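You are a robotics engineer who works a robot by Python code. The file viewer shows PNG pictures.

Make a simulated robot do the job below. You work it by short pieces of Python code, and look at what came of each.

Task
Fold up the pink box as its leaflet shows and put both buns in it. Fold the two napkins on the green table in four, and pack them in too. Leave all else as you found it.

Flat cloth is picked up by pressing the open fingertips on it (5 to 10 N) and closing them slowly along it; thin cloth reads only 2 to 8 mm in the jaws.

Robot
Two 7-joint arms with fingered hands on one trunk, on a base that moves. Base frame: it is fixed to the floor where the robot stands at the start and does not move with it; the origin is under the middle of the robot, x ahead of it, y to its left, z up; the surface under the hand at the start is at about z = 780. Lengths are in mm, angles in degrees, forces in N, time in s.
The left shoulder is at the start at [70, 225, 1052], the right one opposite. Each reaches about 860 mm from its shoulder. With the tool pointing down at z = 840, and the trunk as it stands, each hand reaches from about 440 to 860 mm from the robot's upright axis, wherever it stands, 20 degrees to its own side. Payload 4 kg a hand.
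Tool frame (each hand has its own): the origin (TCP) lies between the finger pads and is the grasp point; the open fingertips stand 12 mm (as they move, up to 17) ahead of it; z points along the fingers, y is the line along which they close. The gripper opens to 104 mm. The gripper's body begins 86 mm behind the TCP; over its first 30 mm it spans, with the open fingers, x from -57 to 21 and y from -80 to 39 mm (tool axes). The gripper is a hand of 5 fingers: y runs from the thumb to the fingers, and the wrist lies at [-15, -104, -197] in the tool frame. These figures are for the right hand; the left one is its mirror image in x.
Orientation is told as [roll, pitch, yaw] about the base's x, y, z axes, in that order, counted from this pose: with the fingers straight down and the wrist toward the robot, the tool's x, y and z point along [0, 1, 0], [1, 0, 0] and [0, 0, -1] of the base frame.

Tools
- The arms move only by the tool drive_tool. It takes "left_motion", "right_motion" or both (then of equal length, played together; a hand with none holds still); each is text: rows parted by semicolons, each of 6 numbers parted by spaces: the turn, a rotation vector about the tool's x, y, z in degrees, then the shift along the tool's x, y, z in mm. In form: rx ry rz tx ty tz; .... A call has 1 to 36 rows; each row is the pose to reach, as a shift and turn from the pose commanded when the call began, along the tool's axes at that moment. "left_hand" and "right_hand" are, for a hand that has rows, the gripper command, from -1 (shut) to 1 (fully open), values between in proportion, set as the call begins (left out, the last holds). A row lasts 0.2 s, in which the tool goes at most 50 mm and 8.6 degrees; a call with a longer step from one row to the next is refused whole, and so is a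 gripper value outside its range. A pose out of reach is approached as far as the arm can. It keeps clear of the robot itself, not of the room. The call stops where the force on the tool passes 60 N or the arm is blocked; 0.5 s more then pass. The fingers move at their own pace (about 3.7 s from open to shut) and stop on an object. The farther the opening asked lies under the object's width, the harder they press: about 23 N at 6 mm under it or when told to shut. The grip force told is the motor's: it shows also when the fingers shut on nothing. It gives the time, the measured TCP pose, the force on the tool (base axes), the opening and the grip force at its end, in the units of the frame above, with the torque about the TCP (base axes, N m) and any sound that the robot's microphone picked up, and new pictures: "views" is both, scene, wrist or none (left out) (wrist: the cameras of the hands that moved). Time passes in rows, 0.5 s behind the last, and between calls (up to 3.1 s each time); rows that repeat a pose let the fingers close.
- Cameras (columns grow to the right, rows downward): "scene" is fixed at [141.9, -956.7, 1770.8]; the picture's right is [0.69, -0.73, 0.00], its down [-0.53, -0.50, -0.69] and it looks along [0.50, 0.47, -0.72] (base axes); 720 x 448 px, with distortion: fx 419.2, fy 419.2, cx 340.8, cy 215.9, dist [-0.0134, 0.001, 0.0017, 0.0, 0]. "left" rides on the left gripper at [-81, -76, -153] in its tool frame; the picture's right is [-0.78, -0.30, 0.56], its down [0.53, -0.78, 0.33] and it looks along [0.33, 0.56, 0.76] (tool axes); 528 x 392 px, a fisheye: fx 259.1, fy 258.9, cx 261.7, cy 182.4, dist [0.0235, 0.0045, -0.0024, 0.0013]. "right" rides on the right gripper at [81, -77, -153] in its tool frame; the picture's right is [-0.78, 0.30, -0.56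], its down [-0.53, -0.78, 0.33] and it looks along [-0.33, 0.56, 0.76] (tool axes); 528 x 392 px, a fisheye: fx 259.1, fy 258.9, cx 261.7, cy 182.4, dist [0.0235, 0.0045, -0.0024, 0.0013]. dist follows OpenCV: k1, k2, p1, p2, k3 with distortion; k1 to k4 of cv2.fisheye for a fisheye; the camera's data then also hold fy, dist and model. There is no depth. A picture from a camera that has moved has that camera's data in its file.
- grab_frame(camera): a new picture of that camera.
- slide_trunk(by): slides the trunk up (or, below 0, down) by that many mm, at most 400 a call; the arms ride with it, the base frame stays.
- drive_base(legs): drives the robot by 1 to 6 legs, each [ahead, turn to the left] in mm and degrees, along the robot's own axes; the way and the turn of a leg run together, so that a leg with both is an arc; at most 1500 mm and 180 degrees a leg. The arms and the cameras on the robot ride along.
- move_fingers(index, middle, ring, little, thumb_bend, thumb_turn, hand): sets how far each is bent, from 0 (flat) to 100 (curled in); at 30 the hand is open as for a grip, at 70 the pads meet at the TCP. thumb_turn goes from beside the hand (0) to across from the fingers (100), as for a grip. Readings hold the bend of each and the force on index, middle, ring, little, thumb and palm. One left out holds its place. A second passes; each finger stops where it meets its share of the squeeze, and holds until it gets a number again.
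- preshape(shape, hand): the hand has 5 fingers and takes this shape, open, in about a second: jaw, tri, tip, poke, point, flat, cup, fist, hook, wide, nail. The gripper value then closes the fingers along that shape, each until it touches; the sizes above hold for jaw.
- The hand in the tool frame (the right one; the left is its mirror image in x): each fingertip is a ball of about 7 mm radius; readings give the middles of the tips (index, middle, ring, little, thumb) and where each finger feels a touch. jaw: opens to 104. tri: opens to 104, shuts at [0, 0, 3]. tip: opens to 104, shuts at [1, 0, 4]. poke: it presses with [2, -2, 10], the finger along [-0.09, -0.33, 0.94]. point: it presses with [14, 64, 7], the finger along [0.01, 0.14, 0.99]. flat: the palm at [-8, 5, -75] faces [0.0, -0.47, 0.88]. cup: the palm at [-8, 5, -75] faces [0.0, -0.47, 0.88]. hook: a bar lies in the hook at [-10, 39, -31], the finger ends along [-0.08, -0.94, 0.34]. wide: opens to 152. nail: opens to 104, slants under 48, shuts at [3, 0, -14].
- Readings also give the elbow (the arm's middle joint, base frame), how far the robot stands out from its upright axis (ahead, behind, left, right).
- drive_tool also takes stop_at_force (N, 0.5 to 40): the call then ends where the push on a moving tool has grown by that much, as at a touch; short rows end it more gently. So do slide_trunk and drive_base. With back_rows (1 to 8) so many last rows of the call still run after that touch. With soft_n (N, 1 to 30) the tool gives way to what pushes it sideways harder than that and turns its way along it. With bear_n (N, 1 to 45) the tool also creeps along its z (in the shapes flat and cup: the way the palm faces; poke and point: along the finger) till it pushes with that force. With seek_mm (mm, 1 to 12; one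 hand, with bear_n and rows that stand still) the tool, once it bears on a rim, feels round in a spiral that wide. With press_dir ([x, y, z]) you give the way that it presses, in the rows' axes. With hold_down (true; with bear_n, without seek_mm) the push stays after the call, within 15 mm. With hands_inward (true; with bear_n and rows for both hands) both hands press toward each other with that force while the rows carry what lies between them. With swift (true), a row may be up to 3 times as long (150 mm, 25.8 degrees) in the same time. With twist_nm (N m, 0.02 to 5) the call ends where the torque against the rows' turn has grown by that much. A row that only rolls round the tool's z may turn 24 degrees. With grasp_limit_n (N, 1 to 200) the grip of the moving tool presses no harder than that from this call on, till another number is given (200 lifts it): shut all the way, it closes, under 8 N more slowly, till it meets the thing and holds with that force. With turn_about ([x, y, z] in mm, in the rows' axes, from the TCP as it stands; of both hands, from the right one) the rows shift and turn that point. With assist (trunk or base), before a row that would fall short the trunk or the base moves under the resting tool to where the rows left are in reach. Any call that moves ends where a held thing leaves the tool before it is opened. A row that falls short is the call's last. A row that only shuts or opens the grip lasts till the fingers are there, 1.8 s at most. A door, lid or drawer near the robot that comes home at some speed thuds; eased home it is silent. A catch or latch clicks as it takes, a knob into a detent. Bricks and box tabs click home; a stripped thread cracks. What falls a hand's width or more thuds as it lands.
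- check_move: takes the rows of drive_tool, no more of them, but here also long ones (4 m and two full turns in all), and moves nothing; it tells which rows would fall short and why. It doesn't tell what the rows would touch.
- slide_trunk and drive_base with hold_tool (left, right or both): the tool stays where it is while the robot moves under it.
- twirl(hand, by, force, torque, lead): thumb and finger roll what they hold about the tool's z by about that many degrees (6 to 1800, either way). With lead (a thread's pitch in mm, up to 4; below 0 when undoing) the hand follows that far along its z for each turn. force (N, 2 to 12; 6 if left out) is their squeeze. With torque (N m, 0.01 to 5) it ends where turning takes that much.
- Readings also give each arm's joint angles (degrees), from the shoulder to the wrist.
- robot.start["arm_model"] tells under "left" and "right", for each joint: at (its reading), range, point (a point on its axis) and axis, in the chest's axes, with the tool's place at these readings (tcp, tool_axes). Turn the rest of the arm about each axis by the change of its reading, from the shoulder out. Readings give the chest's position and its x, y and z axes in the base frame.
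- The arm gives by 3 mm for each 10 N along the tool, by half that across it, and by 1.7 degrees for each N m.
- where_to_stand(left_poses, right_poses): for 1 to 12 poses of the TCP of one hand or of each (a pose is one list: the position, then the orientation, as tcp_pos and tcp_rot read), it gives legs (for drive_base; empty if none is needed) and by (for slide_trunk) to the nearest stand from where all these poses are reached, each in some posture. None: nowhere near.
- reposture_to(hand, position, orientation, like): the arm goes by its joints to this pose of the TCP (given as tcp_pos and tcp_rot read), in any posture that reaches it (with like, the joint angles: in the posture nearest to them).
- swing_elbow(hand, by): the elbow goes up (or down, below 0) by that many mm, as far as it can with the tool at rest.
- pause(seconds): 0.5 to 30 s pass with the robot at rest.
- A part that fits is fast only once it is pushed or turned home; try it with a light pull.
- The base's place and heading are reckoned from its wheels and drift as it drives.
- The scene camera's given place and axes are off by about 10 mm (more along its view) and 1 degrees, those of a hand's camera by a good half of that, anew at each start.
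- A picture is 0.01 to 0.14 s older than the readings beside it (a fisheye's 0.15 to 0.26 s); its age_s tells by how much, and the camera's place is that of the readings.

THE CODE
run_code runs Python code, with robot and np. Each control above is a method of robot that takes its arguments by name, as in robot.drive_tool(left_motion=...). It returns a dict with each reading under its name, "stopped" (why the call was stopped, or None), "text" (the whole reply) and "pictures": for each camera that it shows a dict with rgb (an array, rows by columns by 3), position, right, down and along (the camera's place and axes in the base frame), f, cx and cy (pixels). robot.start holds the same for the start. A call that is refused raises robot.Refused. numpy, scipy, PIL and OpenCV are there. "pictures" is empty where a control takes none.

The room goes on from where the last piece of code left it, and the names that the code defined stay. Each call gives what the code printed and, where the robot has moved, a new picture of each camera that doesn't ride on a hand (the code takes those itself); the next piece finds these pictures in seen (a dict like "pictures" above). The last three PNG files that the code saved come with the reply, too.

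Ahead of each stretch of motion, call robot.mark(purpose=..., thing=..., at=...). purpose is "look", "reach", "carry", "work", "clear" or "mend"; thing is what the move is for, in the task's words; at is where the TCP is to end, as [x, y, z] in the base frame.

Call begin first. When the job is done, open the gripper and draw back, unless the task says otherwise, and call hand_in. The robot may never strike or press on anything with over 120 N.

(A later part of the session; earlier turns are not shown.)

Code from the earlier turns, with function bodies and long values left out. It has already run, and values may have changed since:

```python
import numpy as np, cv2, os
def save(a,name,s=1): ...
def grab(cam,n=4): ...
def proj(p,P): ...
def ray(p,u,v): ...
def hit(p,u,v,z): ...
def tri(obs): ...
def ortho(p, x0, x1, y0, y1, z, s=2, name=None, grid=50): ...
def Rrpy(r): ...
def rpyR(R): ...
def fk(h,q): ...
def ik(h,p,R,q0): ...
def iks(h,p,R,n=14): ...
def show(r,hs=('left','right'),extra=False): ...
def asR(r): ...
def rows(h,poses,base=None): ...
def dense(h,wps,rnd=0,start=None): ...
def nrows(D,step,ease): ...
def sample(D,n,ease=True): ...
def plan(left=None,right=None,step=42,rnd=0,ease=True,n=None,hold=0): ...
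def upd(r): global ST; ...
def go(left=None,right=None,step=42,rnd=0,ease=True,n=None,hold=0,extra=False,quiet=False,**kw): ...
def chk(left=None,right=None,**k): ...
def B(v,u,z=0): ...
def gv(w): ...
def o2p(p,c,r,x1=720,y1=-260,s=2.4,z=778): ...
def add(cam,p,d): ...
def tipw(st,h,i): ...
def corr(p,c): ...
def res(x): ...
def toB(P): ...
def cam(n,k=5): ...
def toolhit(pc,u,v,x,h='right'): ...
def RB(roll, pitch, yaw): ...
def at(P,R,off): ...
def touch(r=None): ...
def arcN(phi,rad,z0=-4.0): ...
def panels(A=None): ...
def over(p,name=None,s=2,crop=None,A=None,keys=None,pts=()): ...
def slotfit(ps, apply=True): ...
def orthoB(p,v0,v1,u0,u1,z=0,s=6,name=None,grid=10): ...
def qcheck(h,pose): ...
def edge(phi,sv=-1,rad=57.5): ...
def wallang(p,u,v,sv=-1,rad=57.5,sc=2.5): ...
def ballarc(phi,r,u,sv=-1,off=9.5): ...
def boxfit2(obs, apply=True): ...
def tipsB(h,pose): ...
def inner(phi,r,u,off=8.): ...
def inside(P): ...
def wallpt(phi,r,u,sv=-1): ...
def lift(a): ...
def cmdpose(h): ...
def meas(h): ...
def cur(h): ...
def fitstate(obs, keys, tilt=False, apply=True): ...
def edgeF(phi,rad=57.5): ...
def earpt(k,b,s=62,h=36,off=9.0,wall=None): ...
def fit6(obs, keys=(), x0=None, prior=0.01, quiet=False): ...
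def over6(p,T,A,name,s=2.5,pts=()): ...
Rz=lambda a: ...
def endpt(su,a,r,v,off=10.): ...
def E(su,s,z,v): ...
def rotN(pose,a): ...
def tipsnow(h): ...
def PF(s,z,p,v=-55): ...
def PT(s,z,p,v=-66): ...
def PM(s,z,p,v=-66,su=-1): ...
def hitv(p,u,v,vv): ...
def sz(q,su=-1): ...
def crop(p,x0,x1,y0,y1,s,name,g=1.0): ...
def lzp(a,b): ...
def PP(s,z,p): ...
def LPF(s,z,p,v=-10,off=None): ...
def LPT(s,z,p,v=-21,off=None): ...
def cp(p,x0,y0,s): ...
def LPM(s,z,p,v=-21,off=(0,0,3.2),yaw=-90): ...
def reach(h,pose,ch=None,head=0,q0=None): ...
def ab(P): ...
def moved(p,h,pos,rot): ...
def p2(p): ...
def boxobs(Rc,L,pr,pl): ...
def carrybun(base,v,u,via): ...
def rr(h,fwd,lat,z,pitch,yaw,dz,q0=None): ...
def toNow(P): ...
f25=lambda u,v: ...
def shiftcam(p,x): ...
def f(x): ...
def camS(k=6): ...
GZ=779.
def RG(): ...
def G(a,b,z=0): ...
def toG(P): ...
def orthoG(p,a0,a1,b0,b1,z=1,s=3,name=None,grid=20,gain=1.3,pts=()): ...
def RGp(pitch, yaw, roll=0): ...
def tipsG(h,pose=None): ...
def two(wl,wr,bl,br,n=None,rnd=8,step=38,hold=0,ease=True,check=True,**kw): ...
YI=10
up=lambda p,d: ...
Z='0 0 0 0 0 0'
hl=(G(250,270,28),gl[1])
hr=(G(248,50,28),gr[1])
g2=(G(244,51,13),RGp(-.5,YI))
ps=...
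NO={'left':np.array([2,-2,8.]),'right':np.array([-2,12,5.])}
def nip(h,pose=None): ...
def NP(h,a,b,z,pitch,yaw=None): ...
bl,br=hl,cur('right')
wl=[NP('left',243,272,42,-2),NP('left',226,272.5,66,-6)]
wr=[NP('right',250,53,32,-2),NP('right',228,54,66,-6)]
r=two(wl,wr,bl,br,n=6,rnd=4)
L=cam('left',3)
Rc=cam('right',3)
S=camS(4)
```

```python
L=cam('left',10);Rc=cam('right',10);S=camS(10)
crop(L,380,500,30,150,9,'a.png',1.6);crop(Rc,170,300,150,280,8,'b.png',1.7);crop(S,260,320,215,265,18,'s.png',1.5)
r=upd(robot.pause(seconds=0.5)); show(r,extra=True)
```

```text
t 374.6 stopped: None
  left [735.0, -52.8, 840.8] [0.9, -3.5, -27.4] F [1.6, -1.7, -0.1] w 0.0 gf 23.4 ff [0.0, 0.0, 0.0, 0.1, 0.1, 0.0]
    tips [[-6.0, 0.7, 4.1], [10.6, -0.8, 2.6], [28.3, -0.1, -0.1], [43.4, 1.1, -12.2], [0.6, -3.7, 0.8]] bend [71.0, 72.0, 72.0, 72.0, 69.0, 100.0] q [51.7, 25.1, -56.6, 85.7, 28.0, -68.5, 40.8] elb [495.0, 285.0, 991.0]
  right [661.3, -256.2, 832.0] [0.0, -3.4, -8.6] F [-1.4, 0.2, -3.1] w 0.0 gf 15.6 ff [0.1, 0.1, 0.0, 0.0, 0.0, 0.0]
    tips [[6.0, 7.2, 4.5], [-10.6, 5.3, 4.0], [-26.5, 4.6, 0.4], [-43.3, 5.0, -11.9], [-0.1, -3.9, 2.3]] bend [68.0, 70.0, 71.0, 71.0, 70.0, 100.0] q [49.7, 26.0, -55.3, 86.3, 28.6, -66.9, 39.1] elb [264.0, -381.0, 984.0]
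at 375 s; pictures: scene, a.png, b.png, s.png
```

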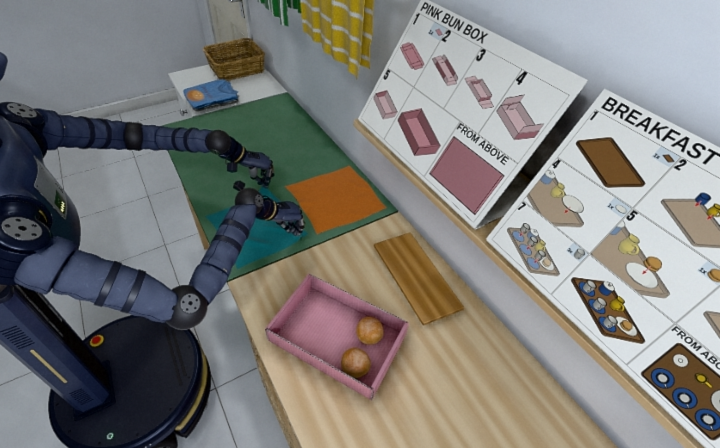

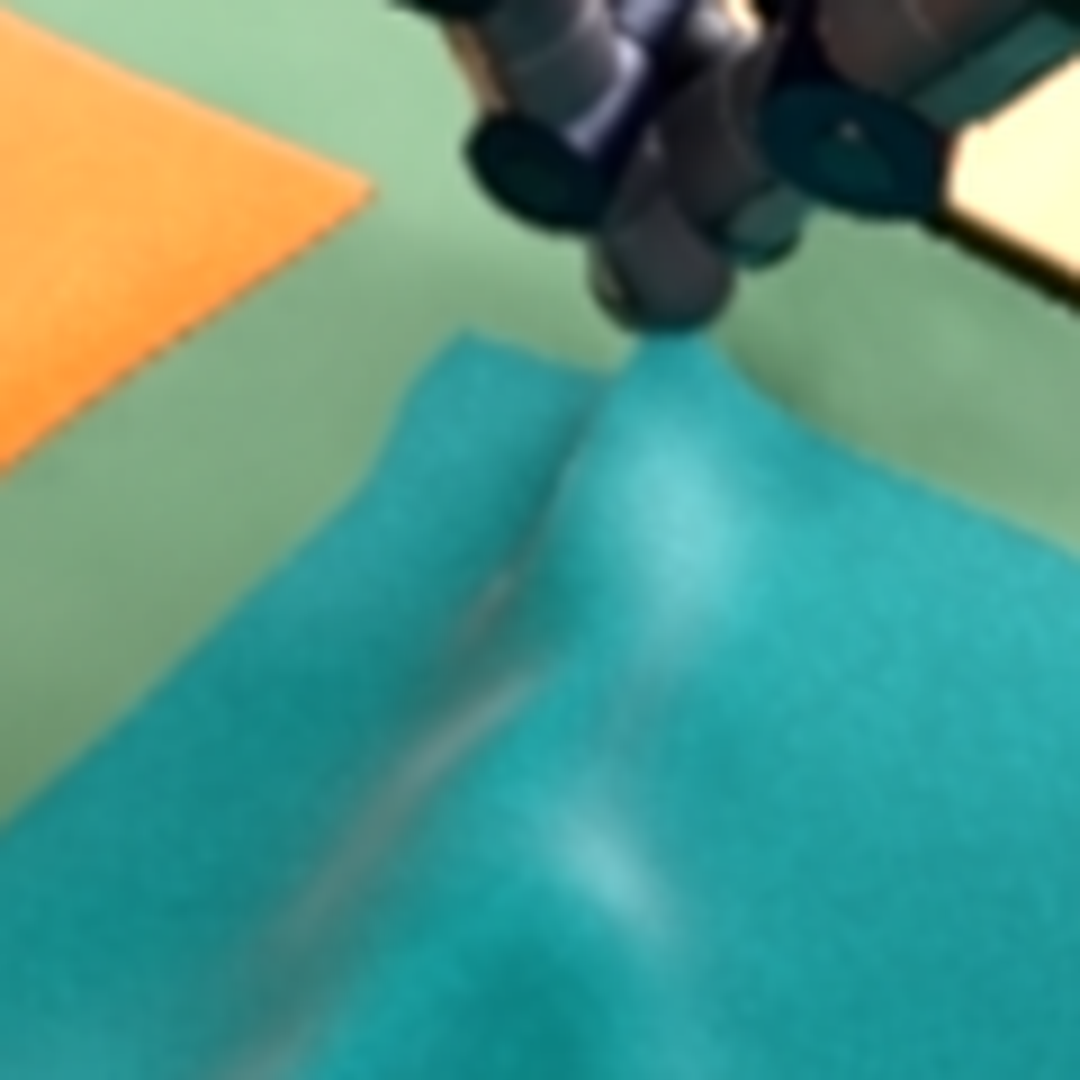

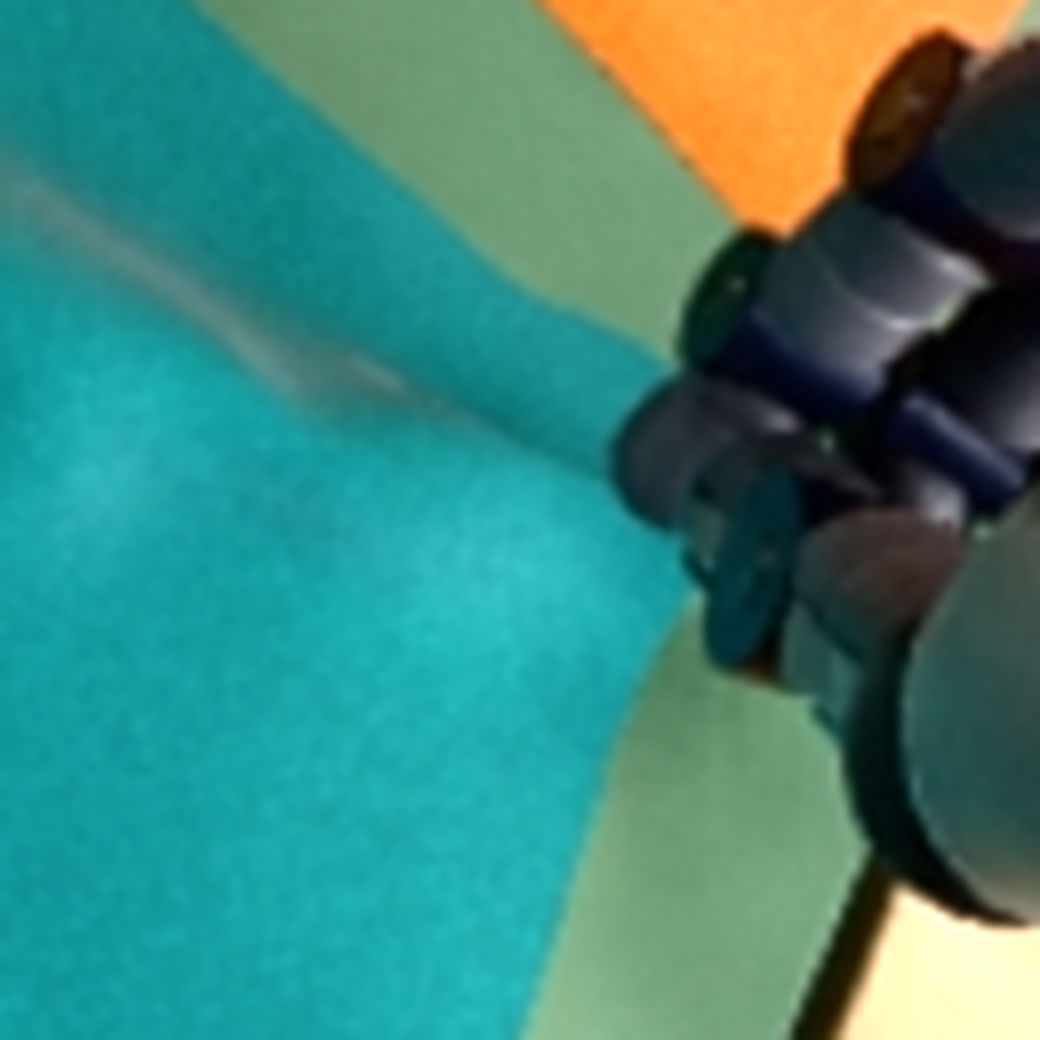

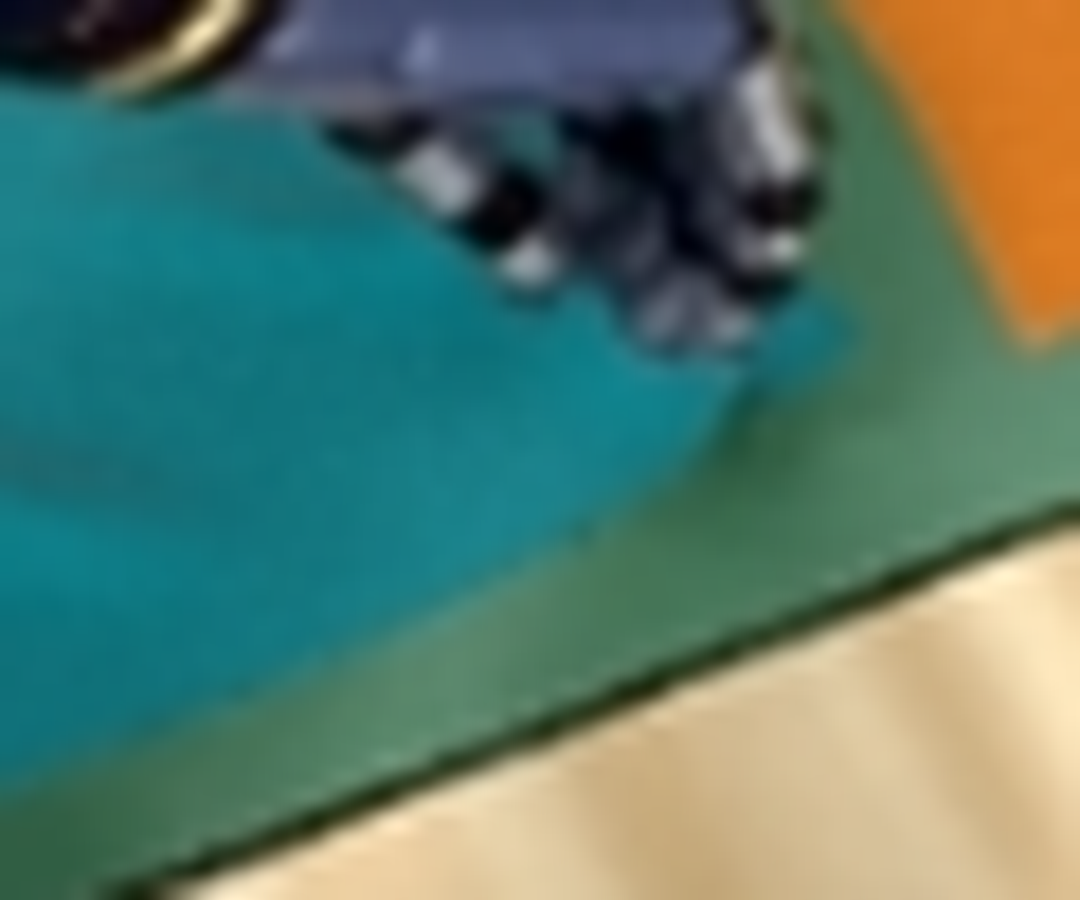

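```python
def px(x0,y0,s): return lambda u,v:(x0+(u+.5)/s-.5,y0+(v+.5)/s-.5)
a=px(380,30,9);b=px(170,150,8);c=px(260,215,18)
for nm,o in dict(corner=[(L,*a(462,328)),(S,*c(858,325))],crest=[(L,*a(668,328)),(S,*c(752,372))],kink=[(L,*a(365,490)),(Rc,*b(515,285))],c2=[(L,*a(510,585)),(Rc,*b(385,378))],c3=[(L,*a(535,680)),(Rc,*b(300,400))]).items():
    X,e=tri(o); print(nm,toG(X).round(1),np.round(e,1))
print(toG(hit(L,*a(462,328),GZ+1)),toG(hit(L,*a(365,490),GZ+1)))
save(np.hstack([orthoG(Rc,160,320,0,140,s=4.5,grid=10,gain=1.6),orthoG(L,160,320,0,140,s=4.5,grid=10,gain=1.6)]),'o.png')
print(nip('left'))
```

```text
corner [283.7  52.6   6.7] [1.4 1.4]
crest [259.6  44.5  14.8] [1.6 1.6]
kink [279.3  75.9   1.6] [0.4 0.4]
c2 [248.5  85.3  16.4] [0.1 0.1]
c3 [241.3  90.9  13.1] [0.3 0.3]
[286.02022699  48.79822911   1.        ] [279.30743136  75.70756791   1.        ]
[233.7 273.   53.7]
at 375 s; pictures: o.png
```

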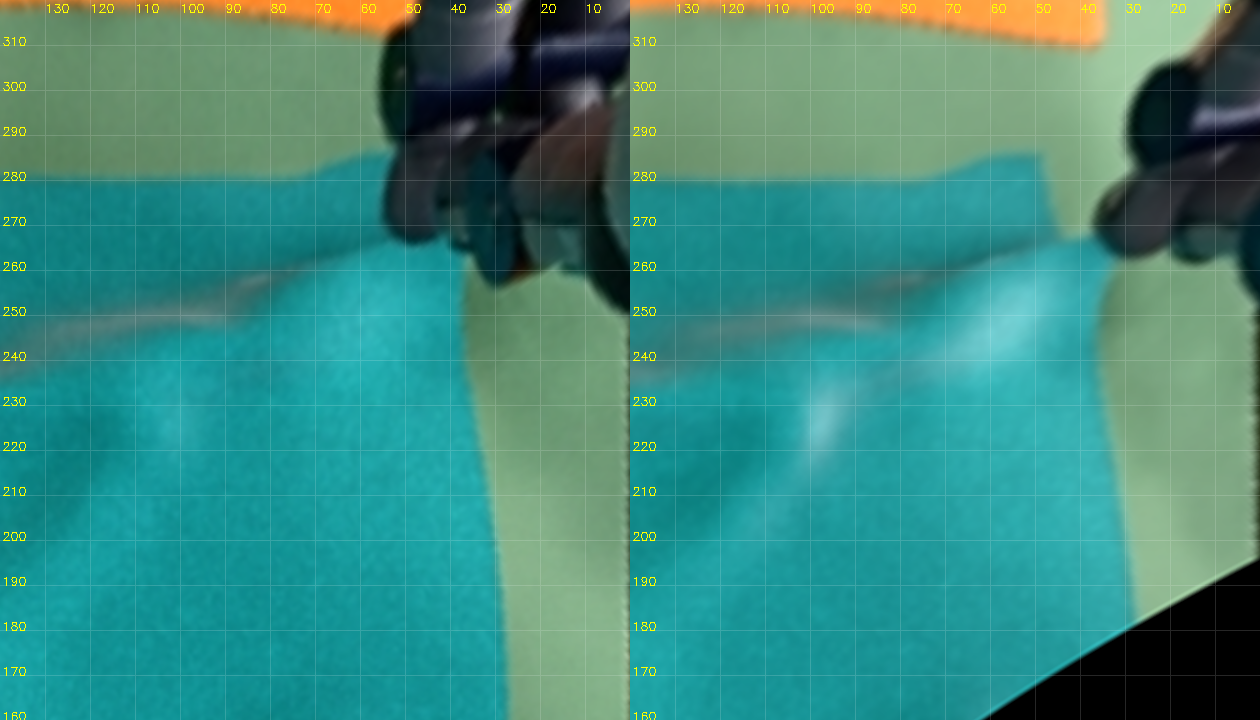

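```python
br=meas('right'); g3=(G(254,63,13.3),RGp(-1,14))
robot.mark(purpose='mend',thing='teal napkin: far right corner',at=[float(x) for x in g3[0]])
w=[(G(252,62,42),RGp(-2,13)),g3]
ps=sample(dense('right',w,4,start=br),8)
r=upd(robot.drive_tool(right_motion=rows('right',ps,base=br),right_hand=gv(27))); show(r,['right'],extra=True)
r=upd(robot.drive_tool(right_motion=';'.join([Z]*6),right_hand=-1)); show(r,['right'],extra=True); print(tipsG('right').tolist())
L=cam('left',4);Rc=cam('right',4)
crop(L,380,500,30,150,9,'a.png',1.6);crop(Rc,170,300,150,280,8,'b.png',1.7)
```

```text
t 377.0 stopped: None
  right [690.4, -256.0, 793.1] [-0.2, -0.8, -3.7] F [0.6, 0.4, 4.5] w 28.2 gf 0.1 ff [0.0, 0.0, 0.0, 0.0, 0.0, 0.0]
    tips [[6.2, 20.2, 4.3], [-11.2, 20.8, 3.8], [-27.2, 20.7, 1.2], [-43.9, 22.9, -11.4], [0.0, -22.7, 3.1]] bend [60.0, 59.0, 59.0, 60.0, 59.0, 100.0] q [51.6, 20.7, -56.6, 71.7, 33.6, -59.0, 28.6] elb [287.0, -358.0, 985.0]
  > right joints allow a turn about the tool's z of: [90.0, -70.0]
t 379.8 stopped: None
  right [690.8, -257.3, 793.5] [-0.3, -1.0, -3.8] F [0.3, 0.5, 2.6] w 0.0 gf 23.1 ff [0.1, 0.0, 0.1, 0.0, 0.0, 0.0]
    tips [[5.8, 0.5, 3.8], [-7.2, 0.2, 3.7], [-26.3, 0.2, 0.1], [-43.4, 1.9, -12.2], [1.5, -11.4, 3.6]] bend [71.0, 71.0, 72.0, 72.0, 67.0, 100.0] q [51.6, 20.7, -56.6, 71.7, 33.4, -58.9, 28.7] elb [285.9, -358.0, 985.0]
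  > right joints allow a turn about the tool's z of: [90.0, -70.0]
[[253.7, 68.1, 10.7], [256.5, 55.4, 10.8], [261.0, 36.9, 14.5], [266.5, 20.7, 27.0], [243.2, 61.1, 10.7]]
at 384 s; pictures: scene, a.png, b.png
```

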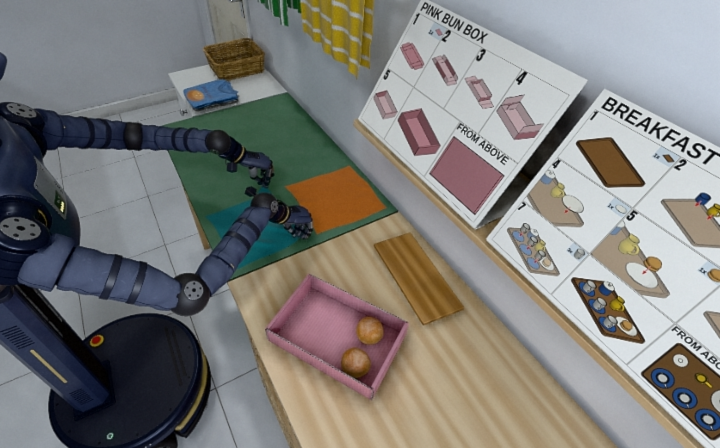

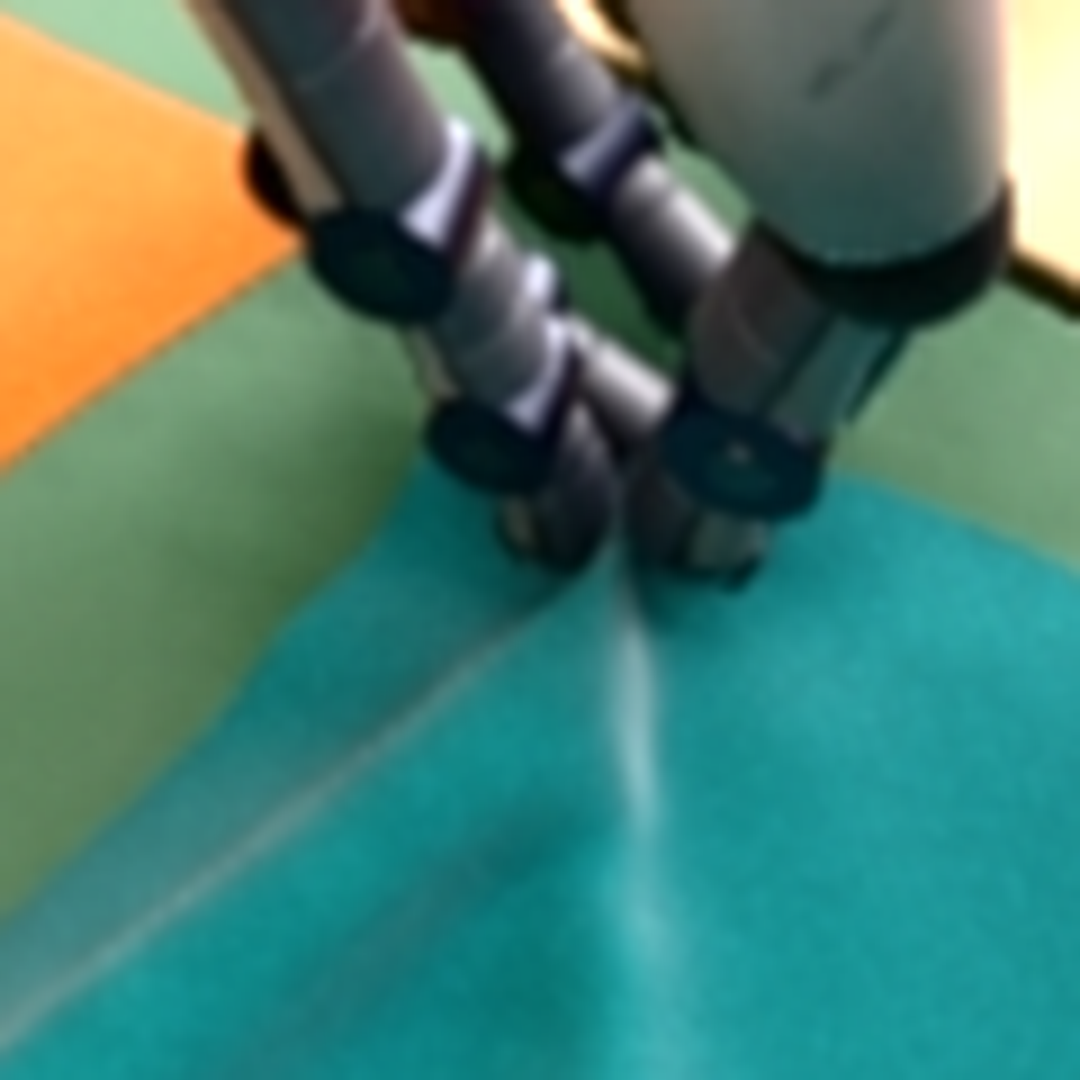

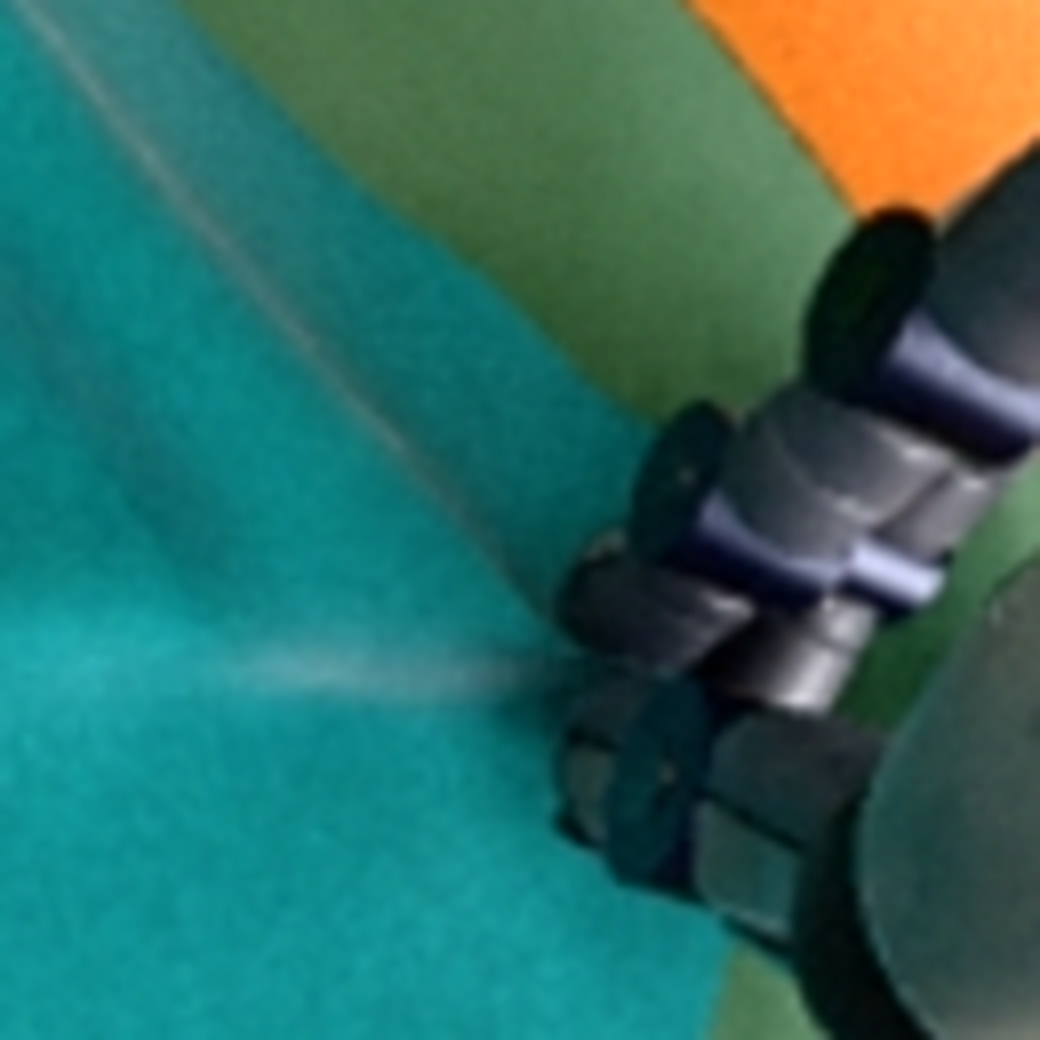

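```python
NO['right']=np.array([0.5,-5.5,6.]); print(nip('right'))
bl,br=meas('left'),g3
wl=[NP('left',222,274,68,-7)];wr=[NP('right',243,59,32,-2,13),NP('right',222,56,68,-7,11)]
robot.mark(purpose='work',thing='teal napkin: first fold',at=[float(x) for x in NP('right',48,58,20,-40)[0]])
r=two(wl,wr,bl,br,n=6,rnd=4)
L=cam('left',3);Rc=cam('right',3);S=camS(4)
save(Rc['rgb'],'r.png',2); save(L['rgb'],'l.png',2);crop(S,190,350,150,290,7,'s.png',1.3)
```

```text
[249.2  61.6   8.4]
t 385.7 stopped: None
  left [723.7, -48.1, 854.9] [1.0, -6.7, -27.4] F [-0.2, -1.3, -0.6] w 0.0 gf 23.1 ff [0.0, 0.0, 0.0, 0.1, 0.0, 0.1]
    tips [[-6.0, 0.7, 4.1], [10.6, -0.8, 2.6], [28.3, -0.1, -0.1], [43.4, 1.1, -12.2], [0.6, -3.7, 0.8]] bend [71.0, 72.0, 72.0, 72.0, 69.0, 100.0] q [50.0, 27.5, -56.1, 92.2, 24.9, -69.5, 43.6] elb [491.0, 300.0, 987.0]
  right [662.5, -254.8, 853.1] [-1.5, -7.0, -6.6] F [0.8, 1.2, -2.7] w 0.0 gf 22.9 ff [0.0, 0.1, 0.0, 0.0, 0.0, 0.0]
    tips [[5.8, 0.5, 3.8], [-7.2, 0.2, 3.7], [-26.3, 0.2, 0.1], [-43.4, 1.9, -12.2], [1.5, -11.4, 3.6]] bend [71.0, 71.0, 72.0, 72.0, 67.0, 100.0] q [49.4, 27.0, -54.3, 90.2, 26.3, -66.9, 38.3] elb [259.0, -385.0, 984.0]
  > left joints allow a turn about the tool's z of: [120.0, -110.0]
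  > right joints allow a turn about the tool's z of: [130.0, -110.0]
at 387 s; pictures: scene, r.png, l.png, s.png
```

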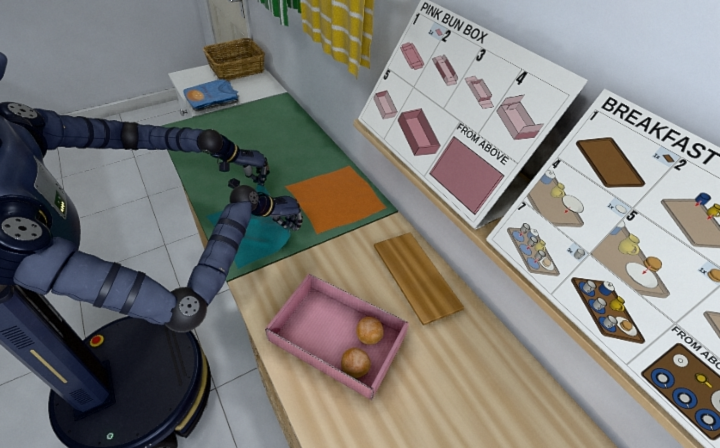

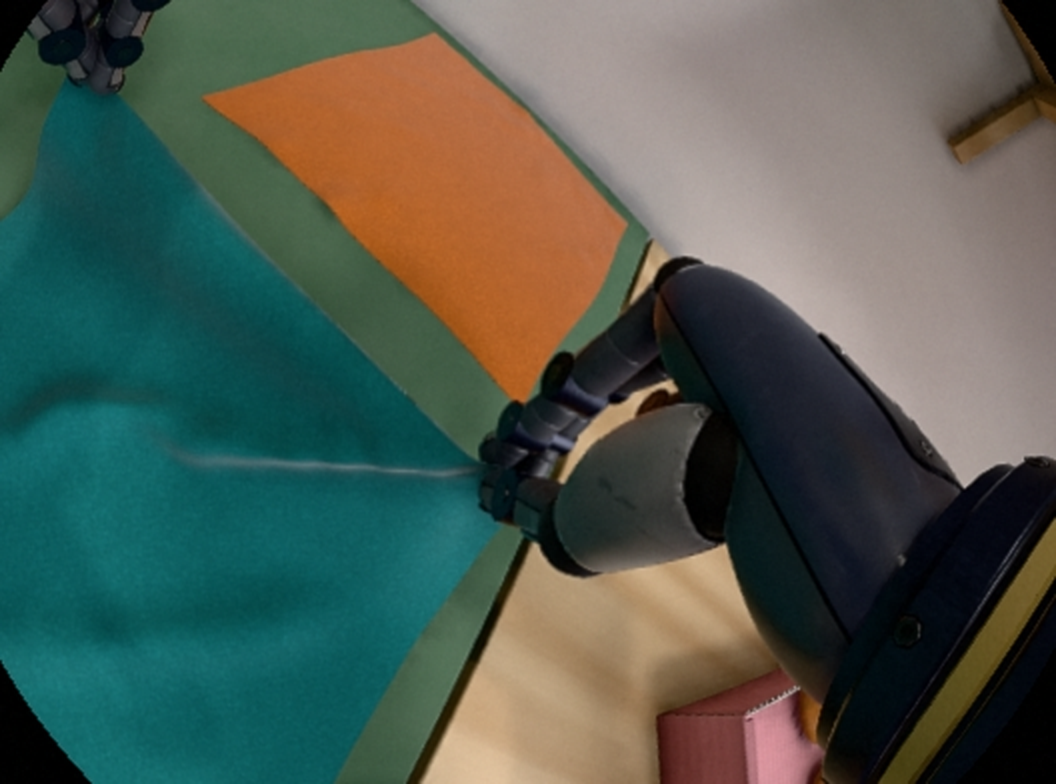

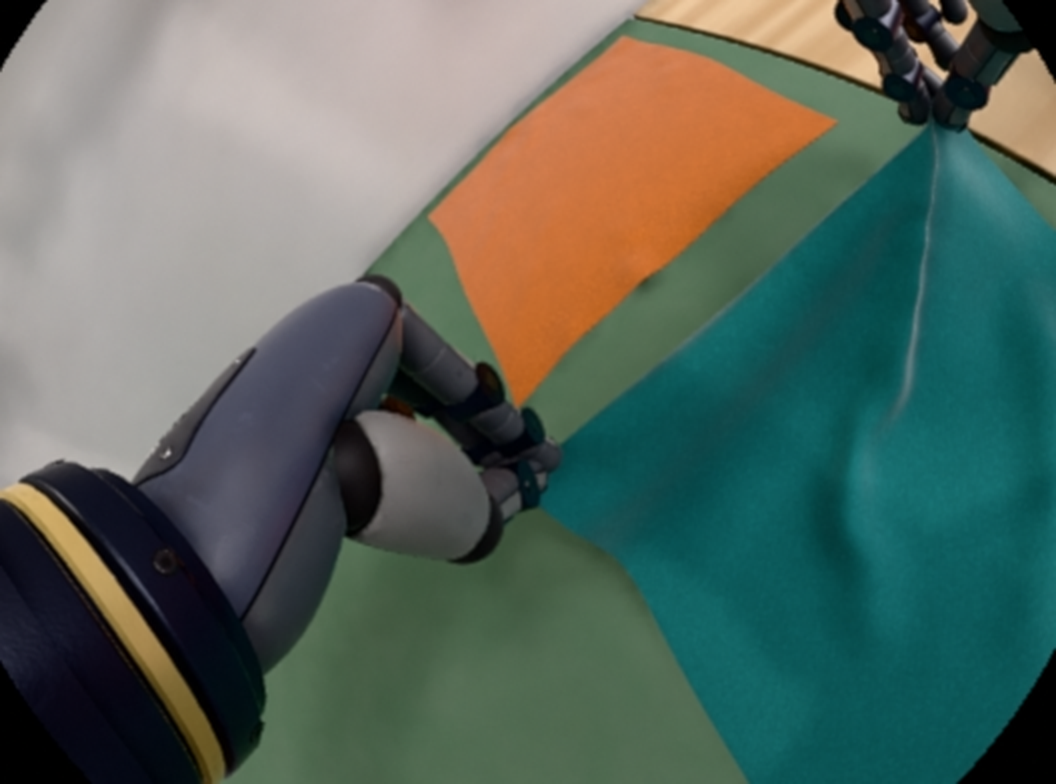

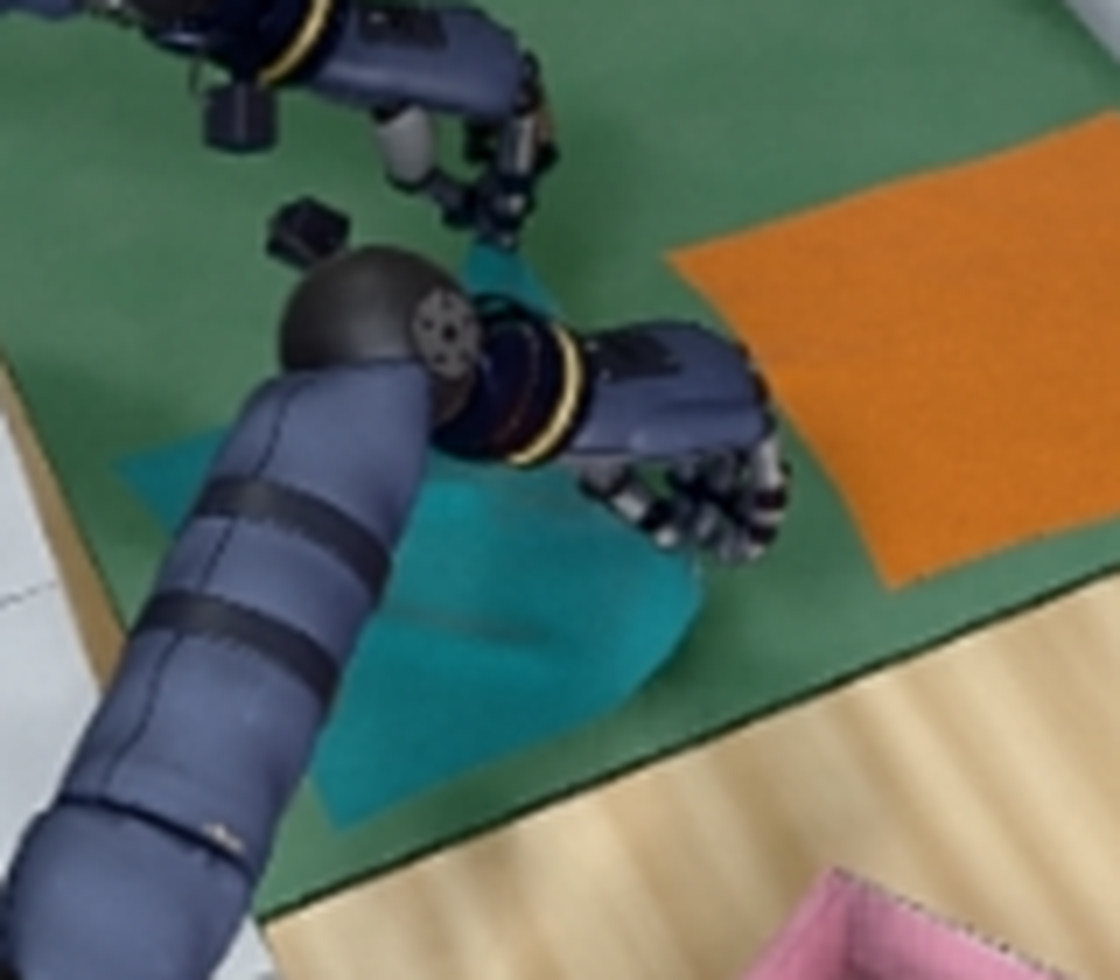

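```python
bl,br=wl[-1],wr[-1]
path=[(190,90,-12),(150,99,-20),(110,86,-28),(78,60,-35),(60,38,-38)]
wl=[NP('left',a,275+i*.5,z,p) for i,(a,z,p) in enumerate(path)];wr=[NP('right',a+3,56+i*.4,z,p) for i,(a,z,p) in enumerate(path)]
r=two(wl,wr,bl,br,n=14,rnd=5)
L=cam('left',3);Rc=cam('right',3);S=camS(6)
save(Rc['rgb'],'r.png',2); save(L['rgb'],'l.png',2);crop(S,170,330,160,300,7,'s.png',1.3)
```

```text
t 390.6 stopped: None
  left [566.7, 4.7, 824.1] [7.8, -37.4, -30.1] F [0.1, -0.2, 0.8] w 0.0 gf 22.4 ff [0.1, 0.0, 0.0, 0.0, 0.0, 0.0]
    tips [[-7.3, 0.5, 4.9], [12.1, 3.0, 4.2], [27.9, 3.3, 0.0], [43.0, 4.9, -12.6], [2.2, -7.4, 1.5]] bend [70.0, 71.0, 71.0, 71.0, 66.0, 100.0] q [18.1, 40.5, -66.9, 123.9, -40.7, -66.9, 74.9] elb [370.0, 407.0, 925.0]
  right [507.3, -204.1, 825.6] [-8.0, -37.2, -5.0] F [0.9, -0.6, -0.5] w 0.0 gf 23.8 ff [0.1, 0.0, 0.1, 0.0, 0.0, 0.0]
    tips [[5.8, 0.5, 3.8], [-7.2, 0.2, 3.7], [-26.3, 0.2, 0.1], [-43.4, 1.9, -12.2], [1.5, -11.4, 3.6]] bend [71.0, 71.0, 72.0, 72.0, 67.0, 100.0] q [15.5, 40.3, -61.5, 123.2, -38.5, -61.5, 71.4] elb [90.0, -397.0, 921.0]
  > left joints allow a turn about the tool's z of: [310.0, -100.0]
  > right joints allow a turn about the tool's z of: [100.0, -310.0]
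at 398 s; pictures: scene, r.png, l.png, s.png
```

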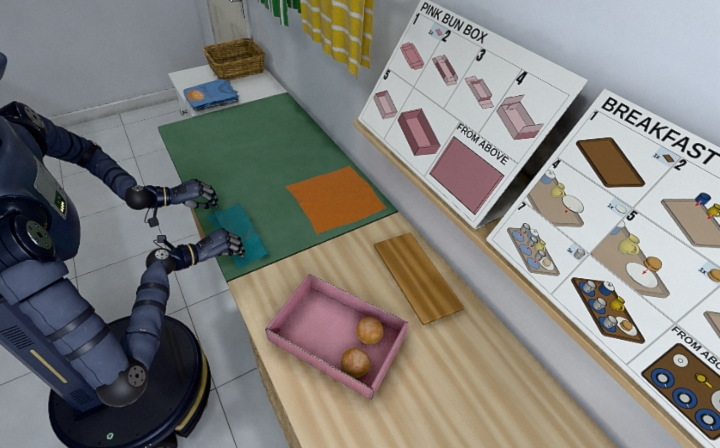

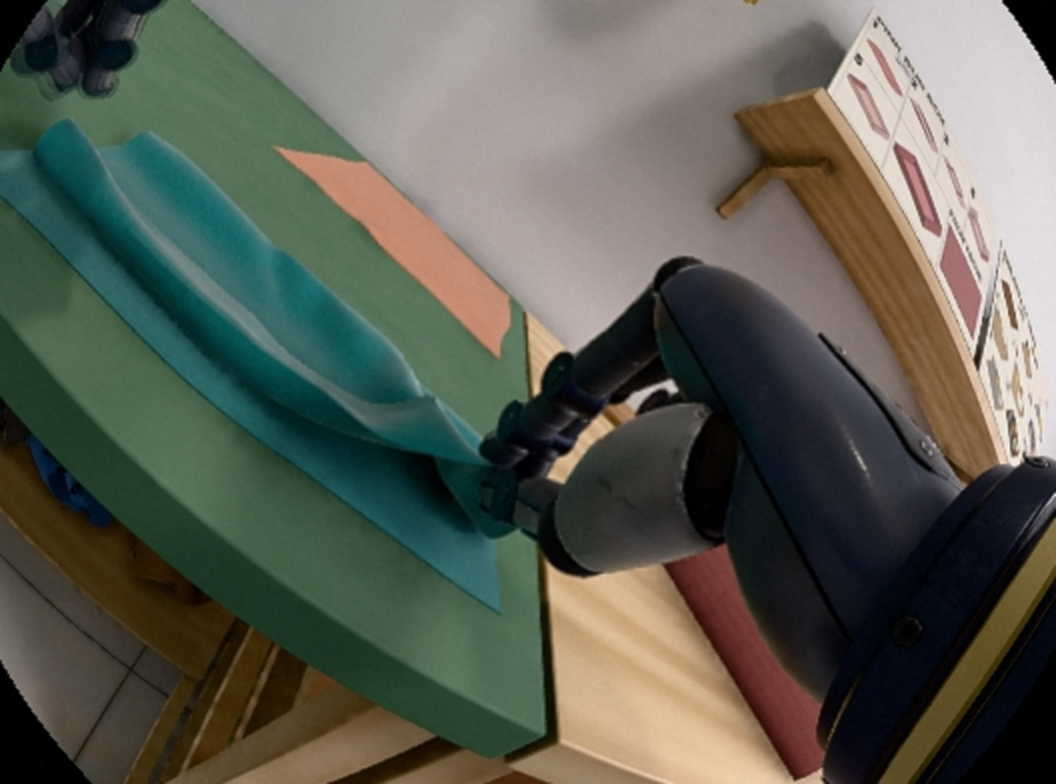

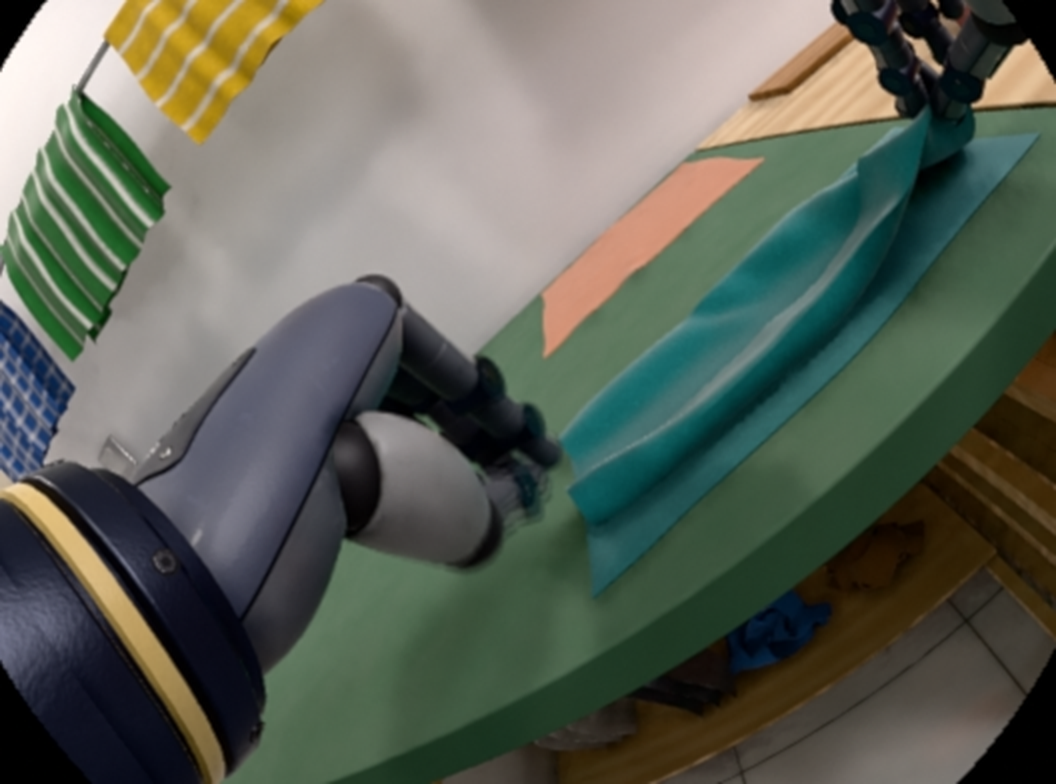

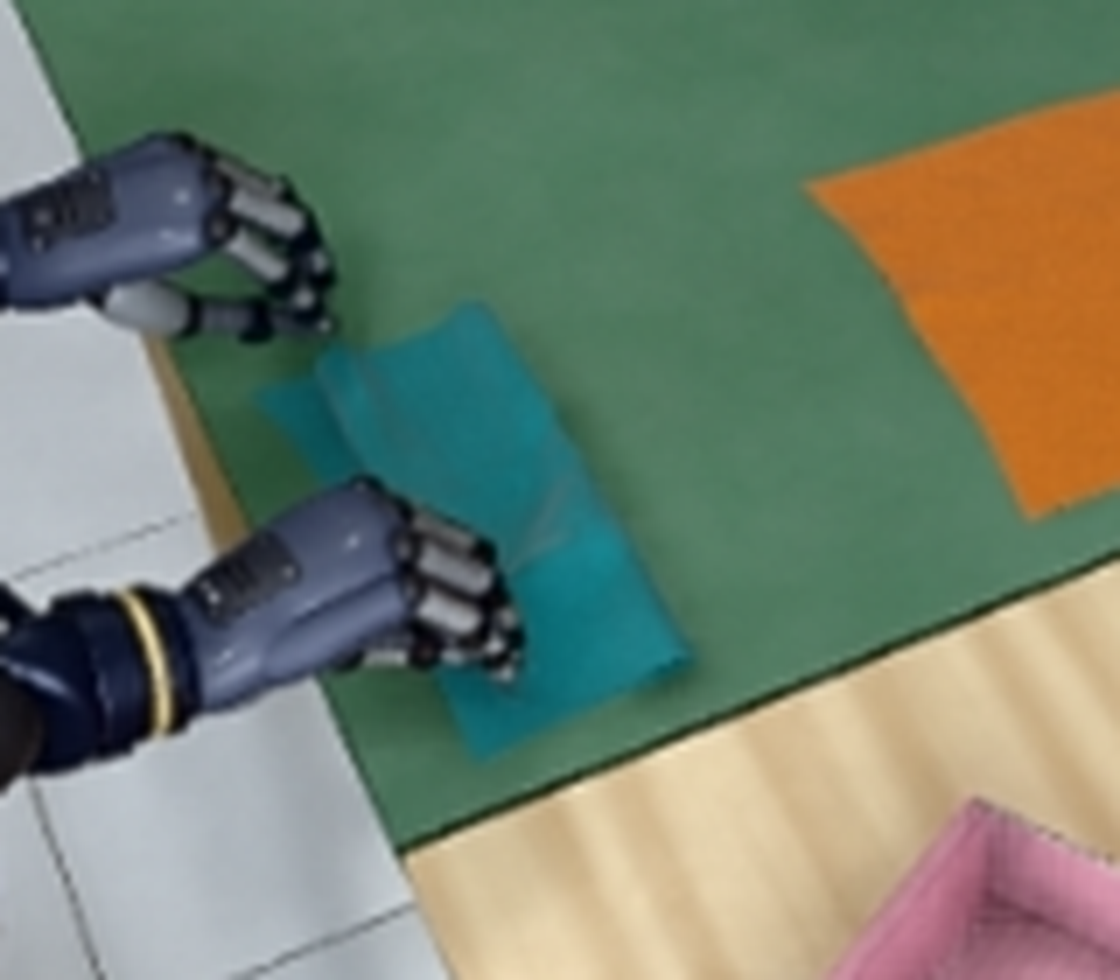

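```python
h2=px(0,0,2);c=px(170,160,7)
for nm,o in dict(botR=[(Rc,*h2(501,613)),(L,*h2(1039,134)),(S,*c(483,763))],botL=[(L,*h2(596,597)),(S,*c(256,393))],topL=[(Rc,*h2(70,118)),(L,*h2(568,489))],foldL=[(Rc,*h2(145,131)),(L,*h2(560,437)),(S,*c(470,300))],curlL=[(Rc,*h2(35,152)),(L,*h2(590,523))],foldR=[(S,*c(692,655)),(L,*h2(858,160))]).items():
    X,e=tri(o); print(nm,toG(X).round(1),np.round(e,1))
print(nip('right'),nip('left'))
crop(Rc,0,270,40,320,4,'a.png',1.7);crop(L,260,528,40,310,4,'b.png',1.5);orthoG(S,-10,220,0,330,z=5,s=3,name='o.png');
```

```text
botR [45.4 23.5  1. ] [2.2 0.6 2.4]
botL [ 25.7 285.2   0.8] [1.7 1.7]
topL [ 63.3 274.3  22. ] [0.1 0.1]
foldL [133.  284.7  12.3] [2.1 2.4 2.2]
curlL [ 55.7 276.2   6.2] [1.2 1.2]
foldR [152.   46.9   0.3] [7.5 7.5]
[62.9 57.1 38.5] [ 60.7 276.9  37.8]
at 398 s; pictures: a.png, b.png, o.png
```

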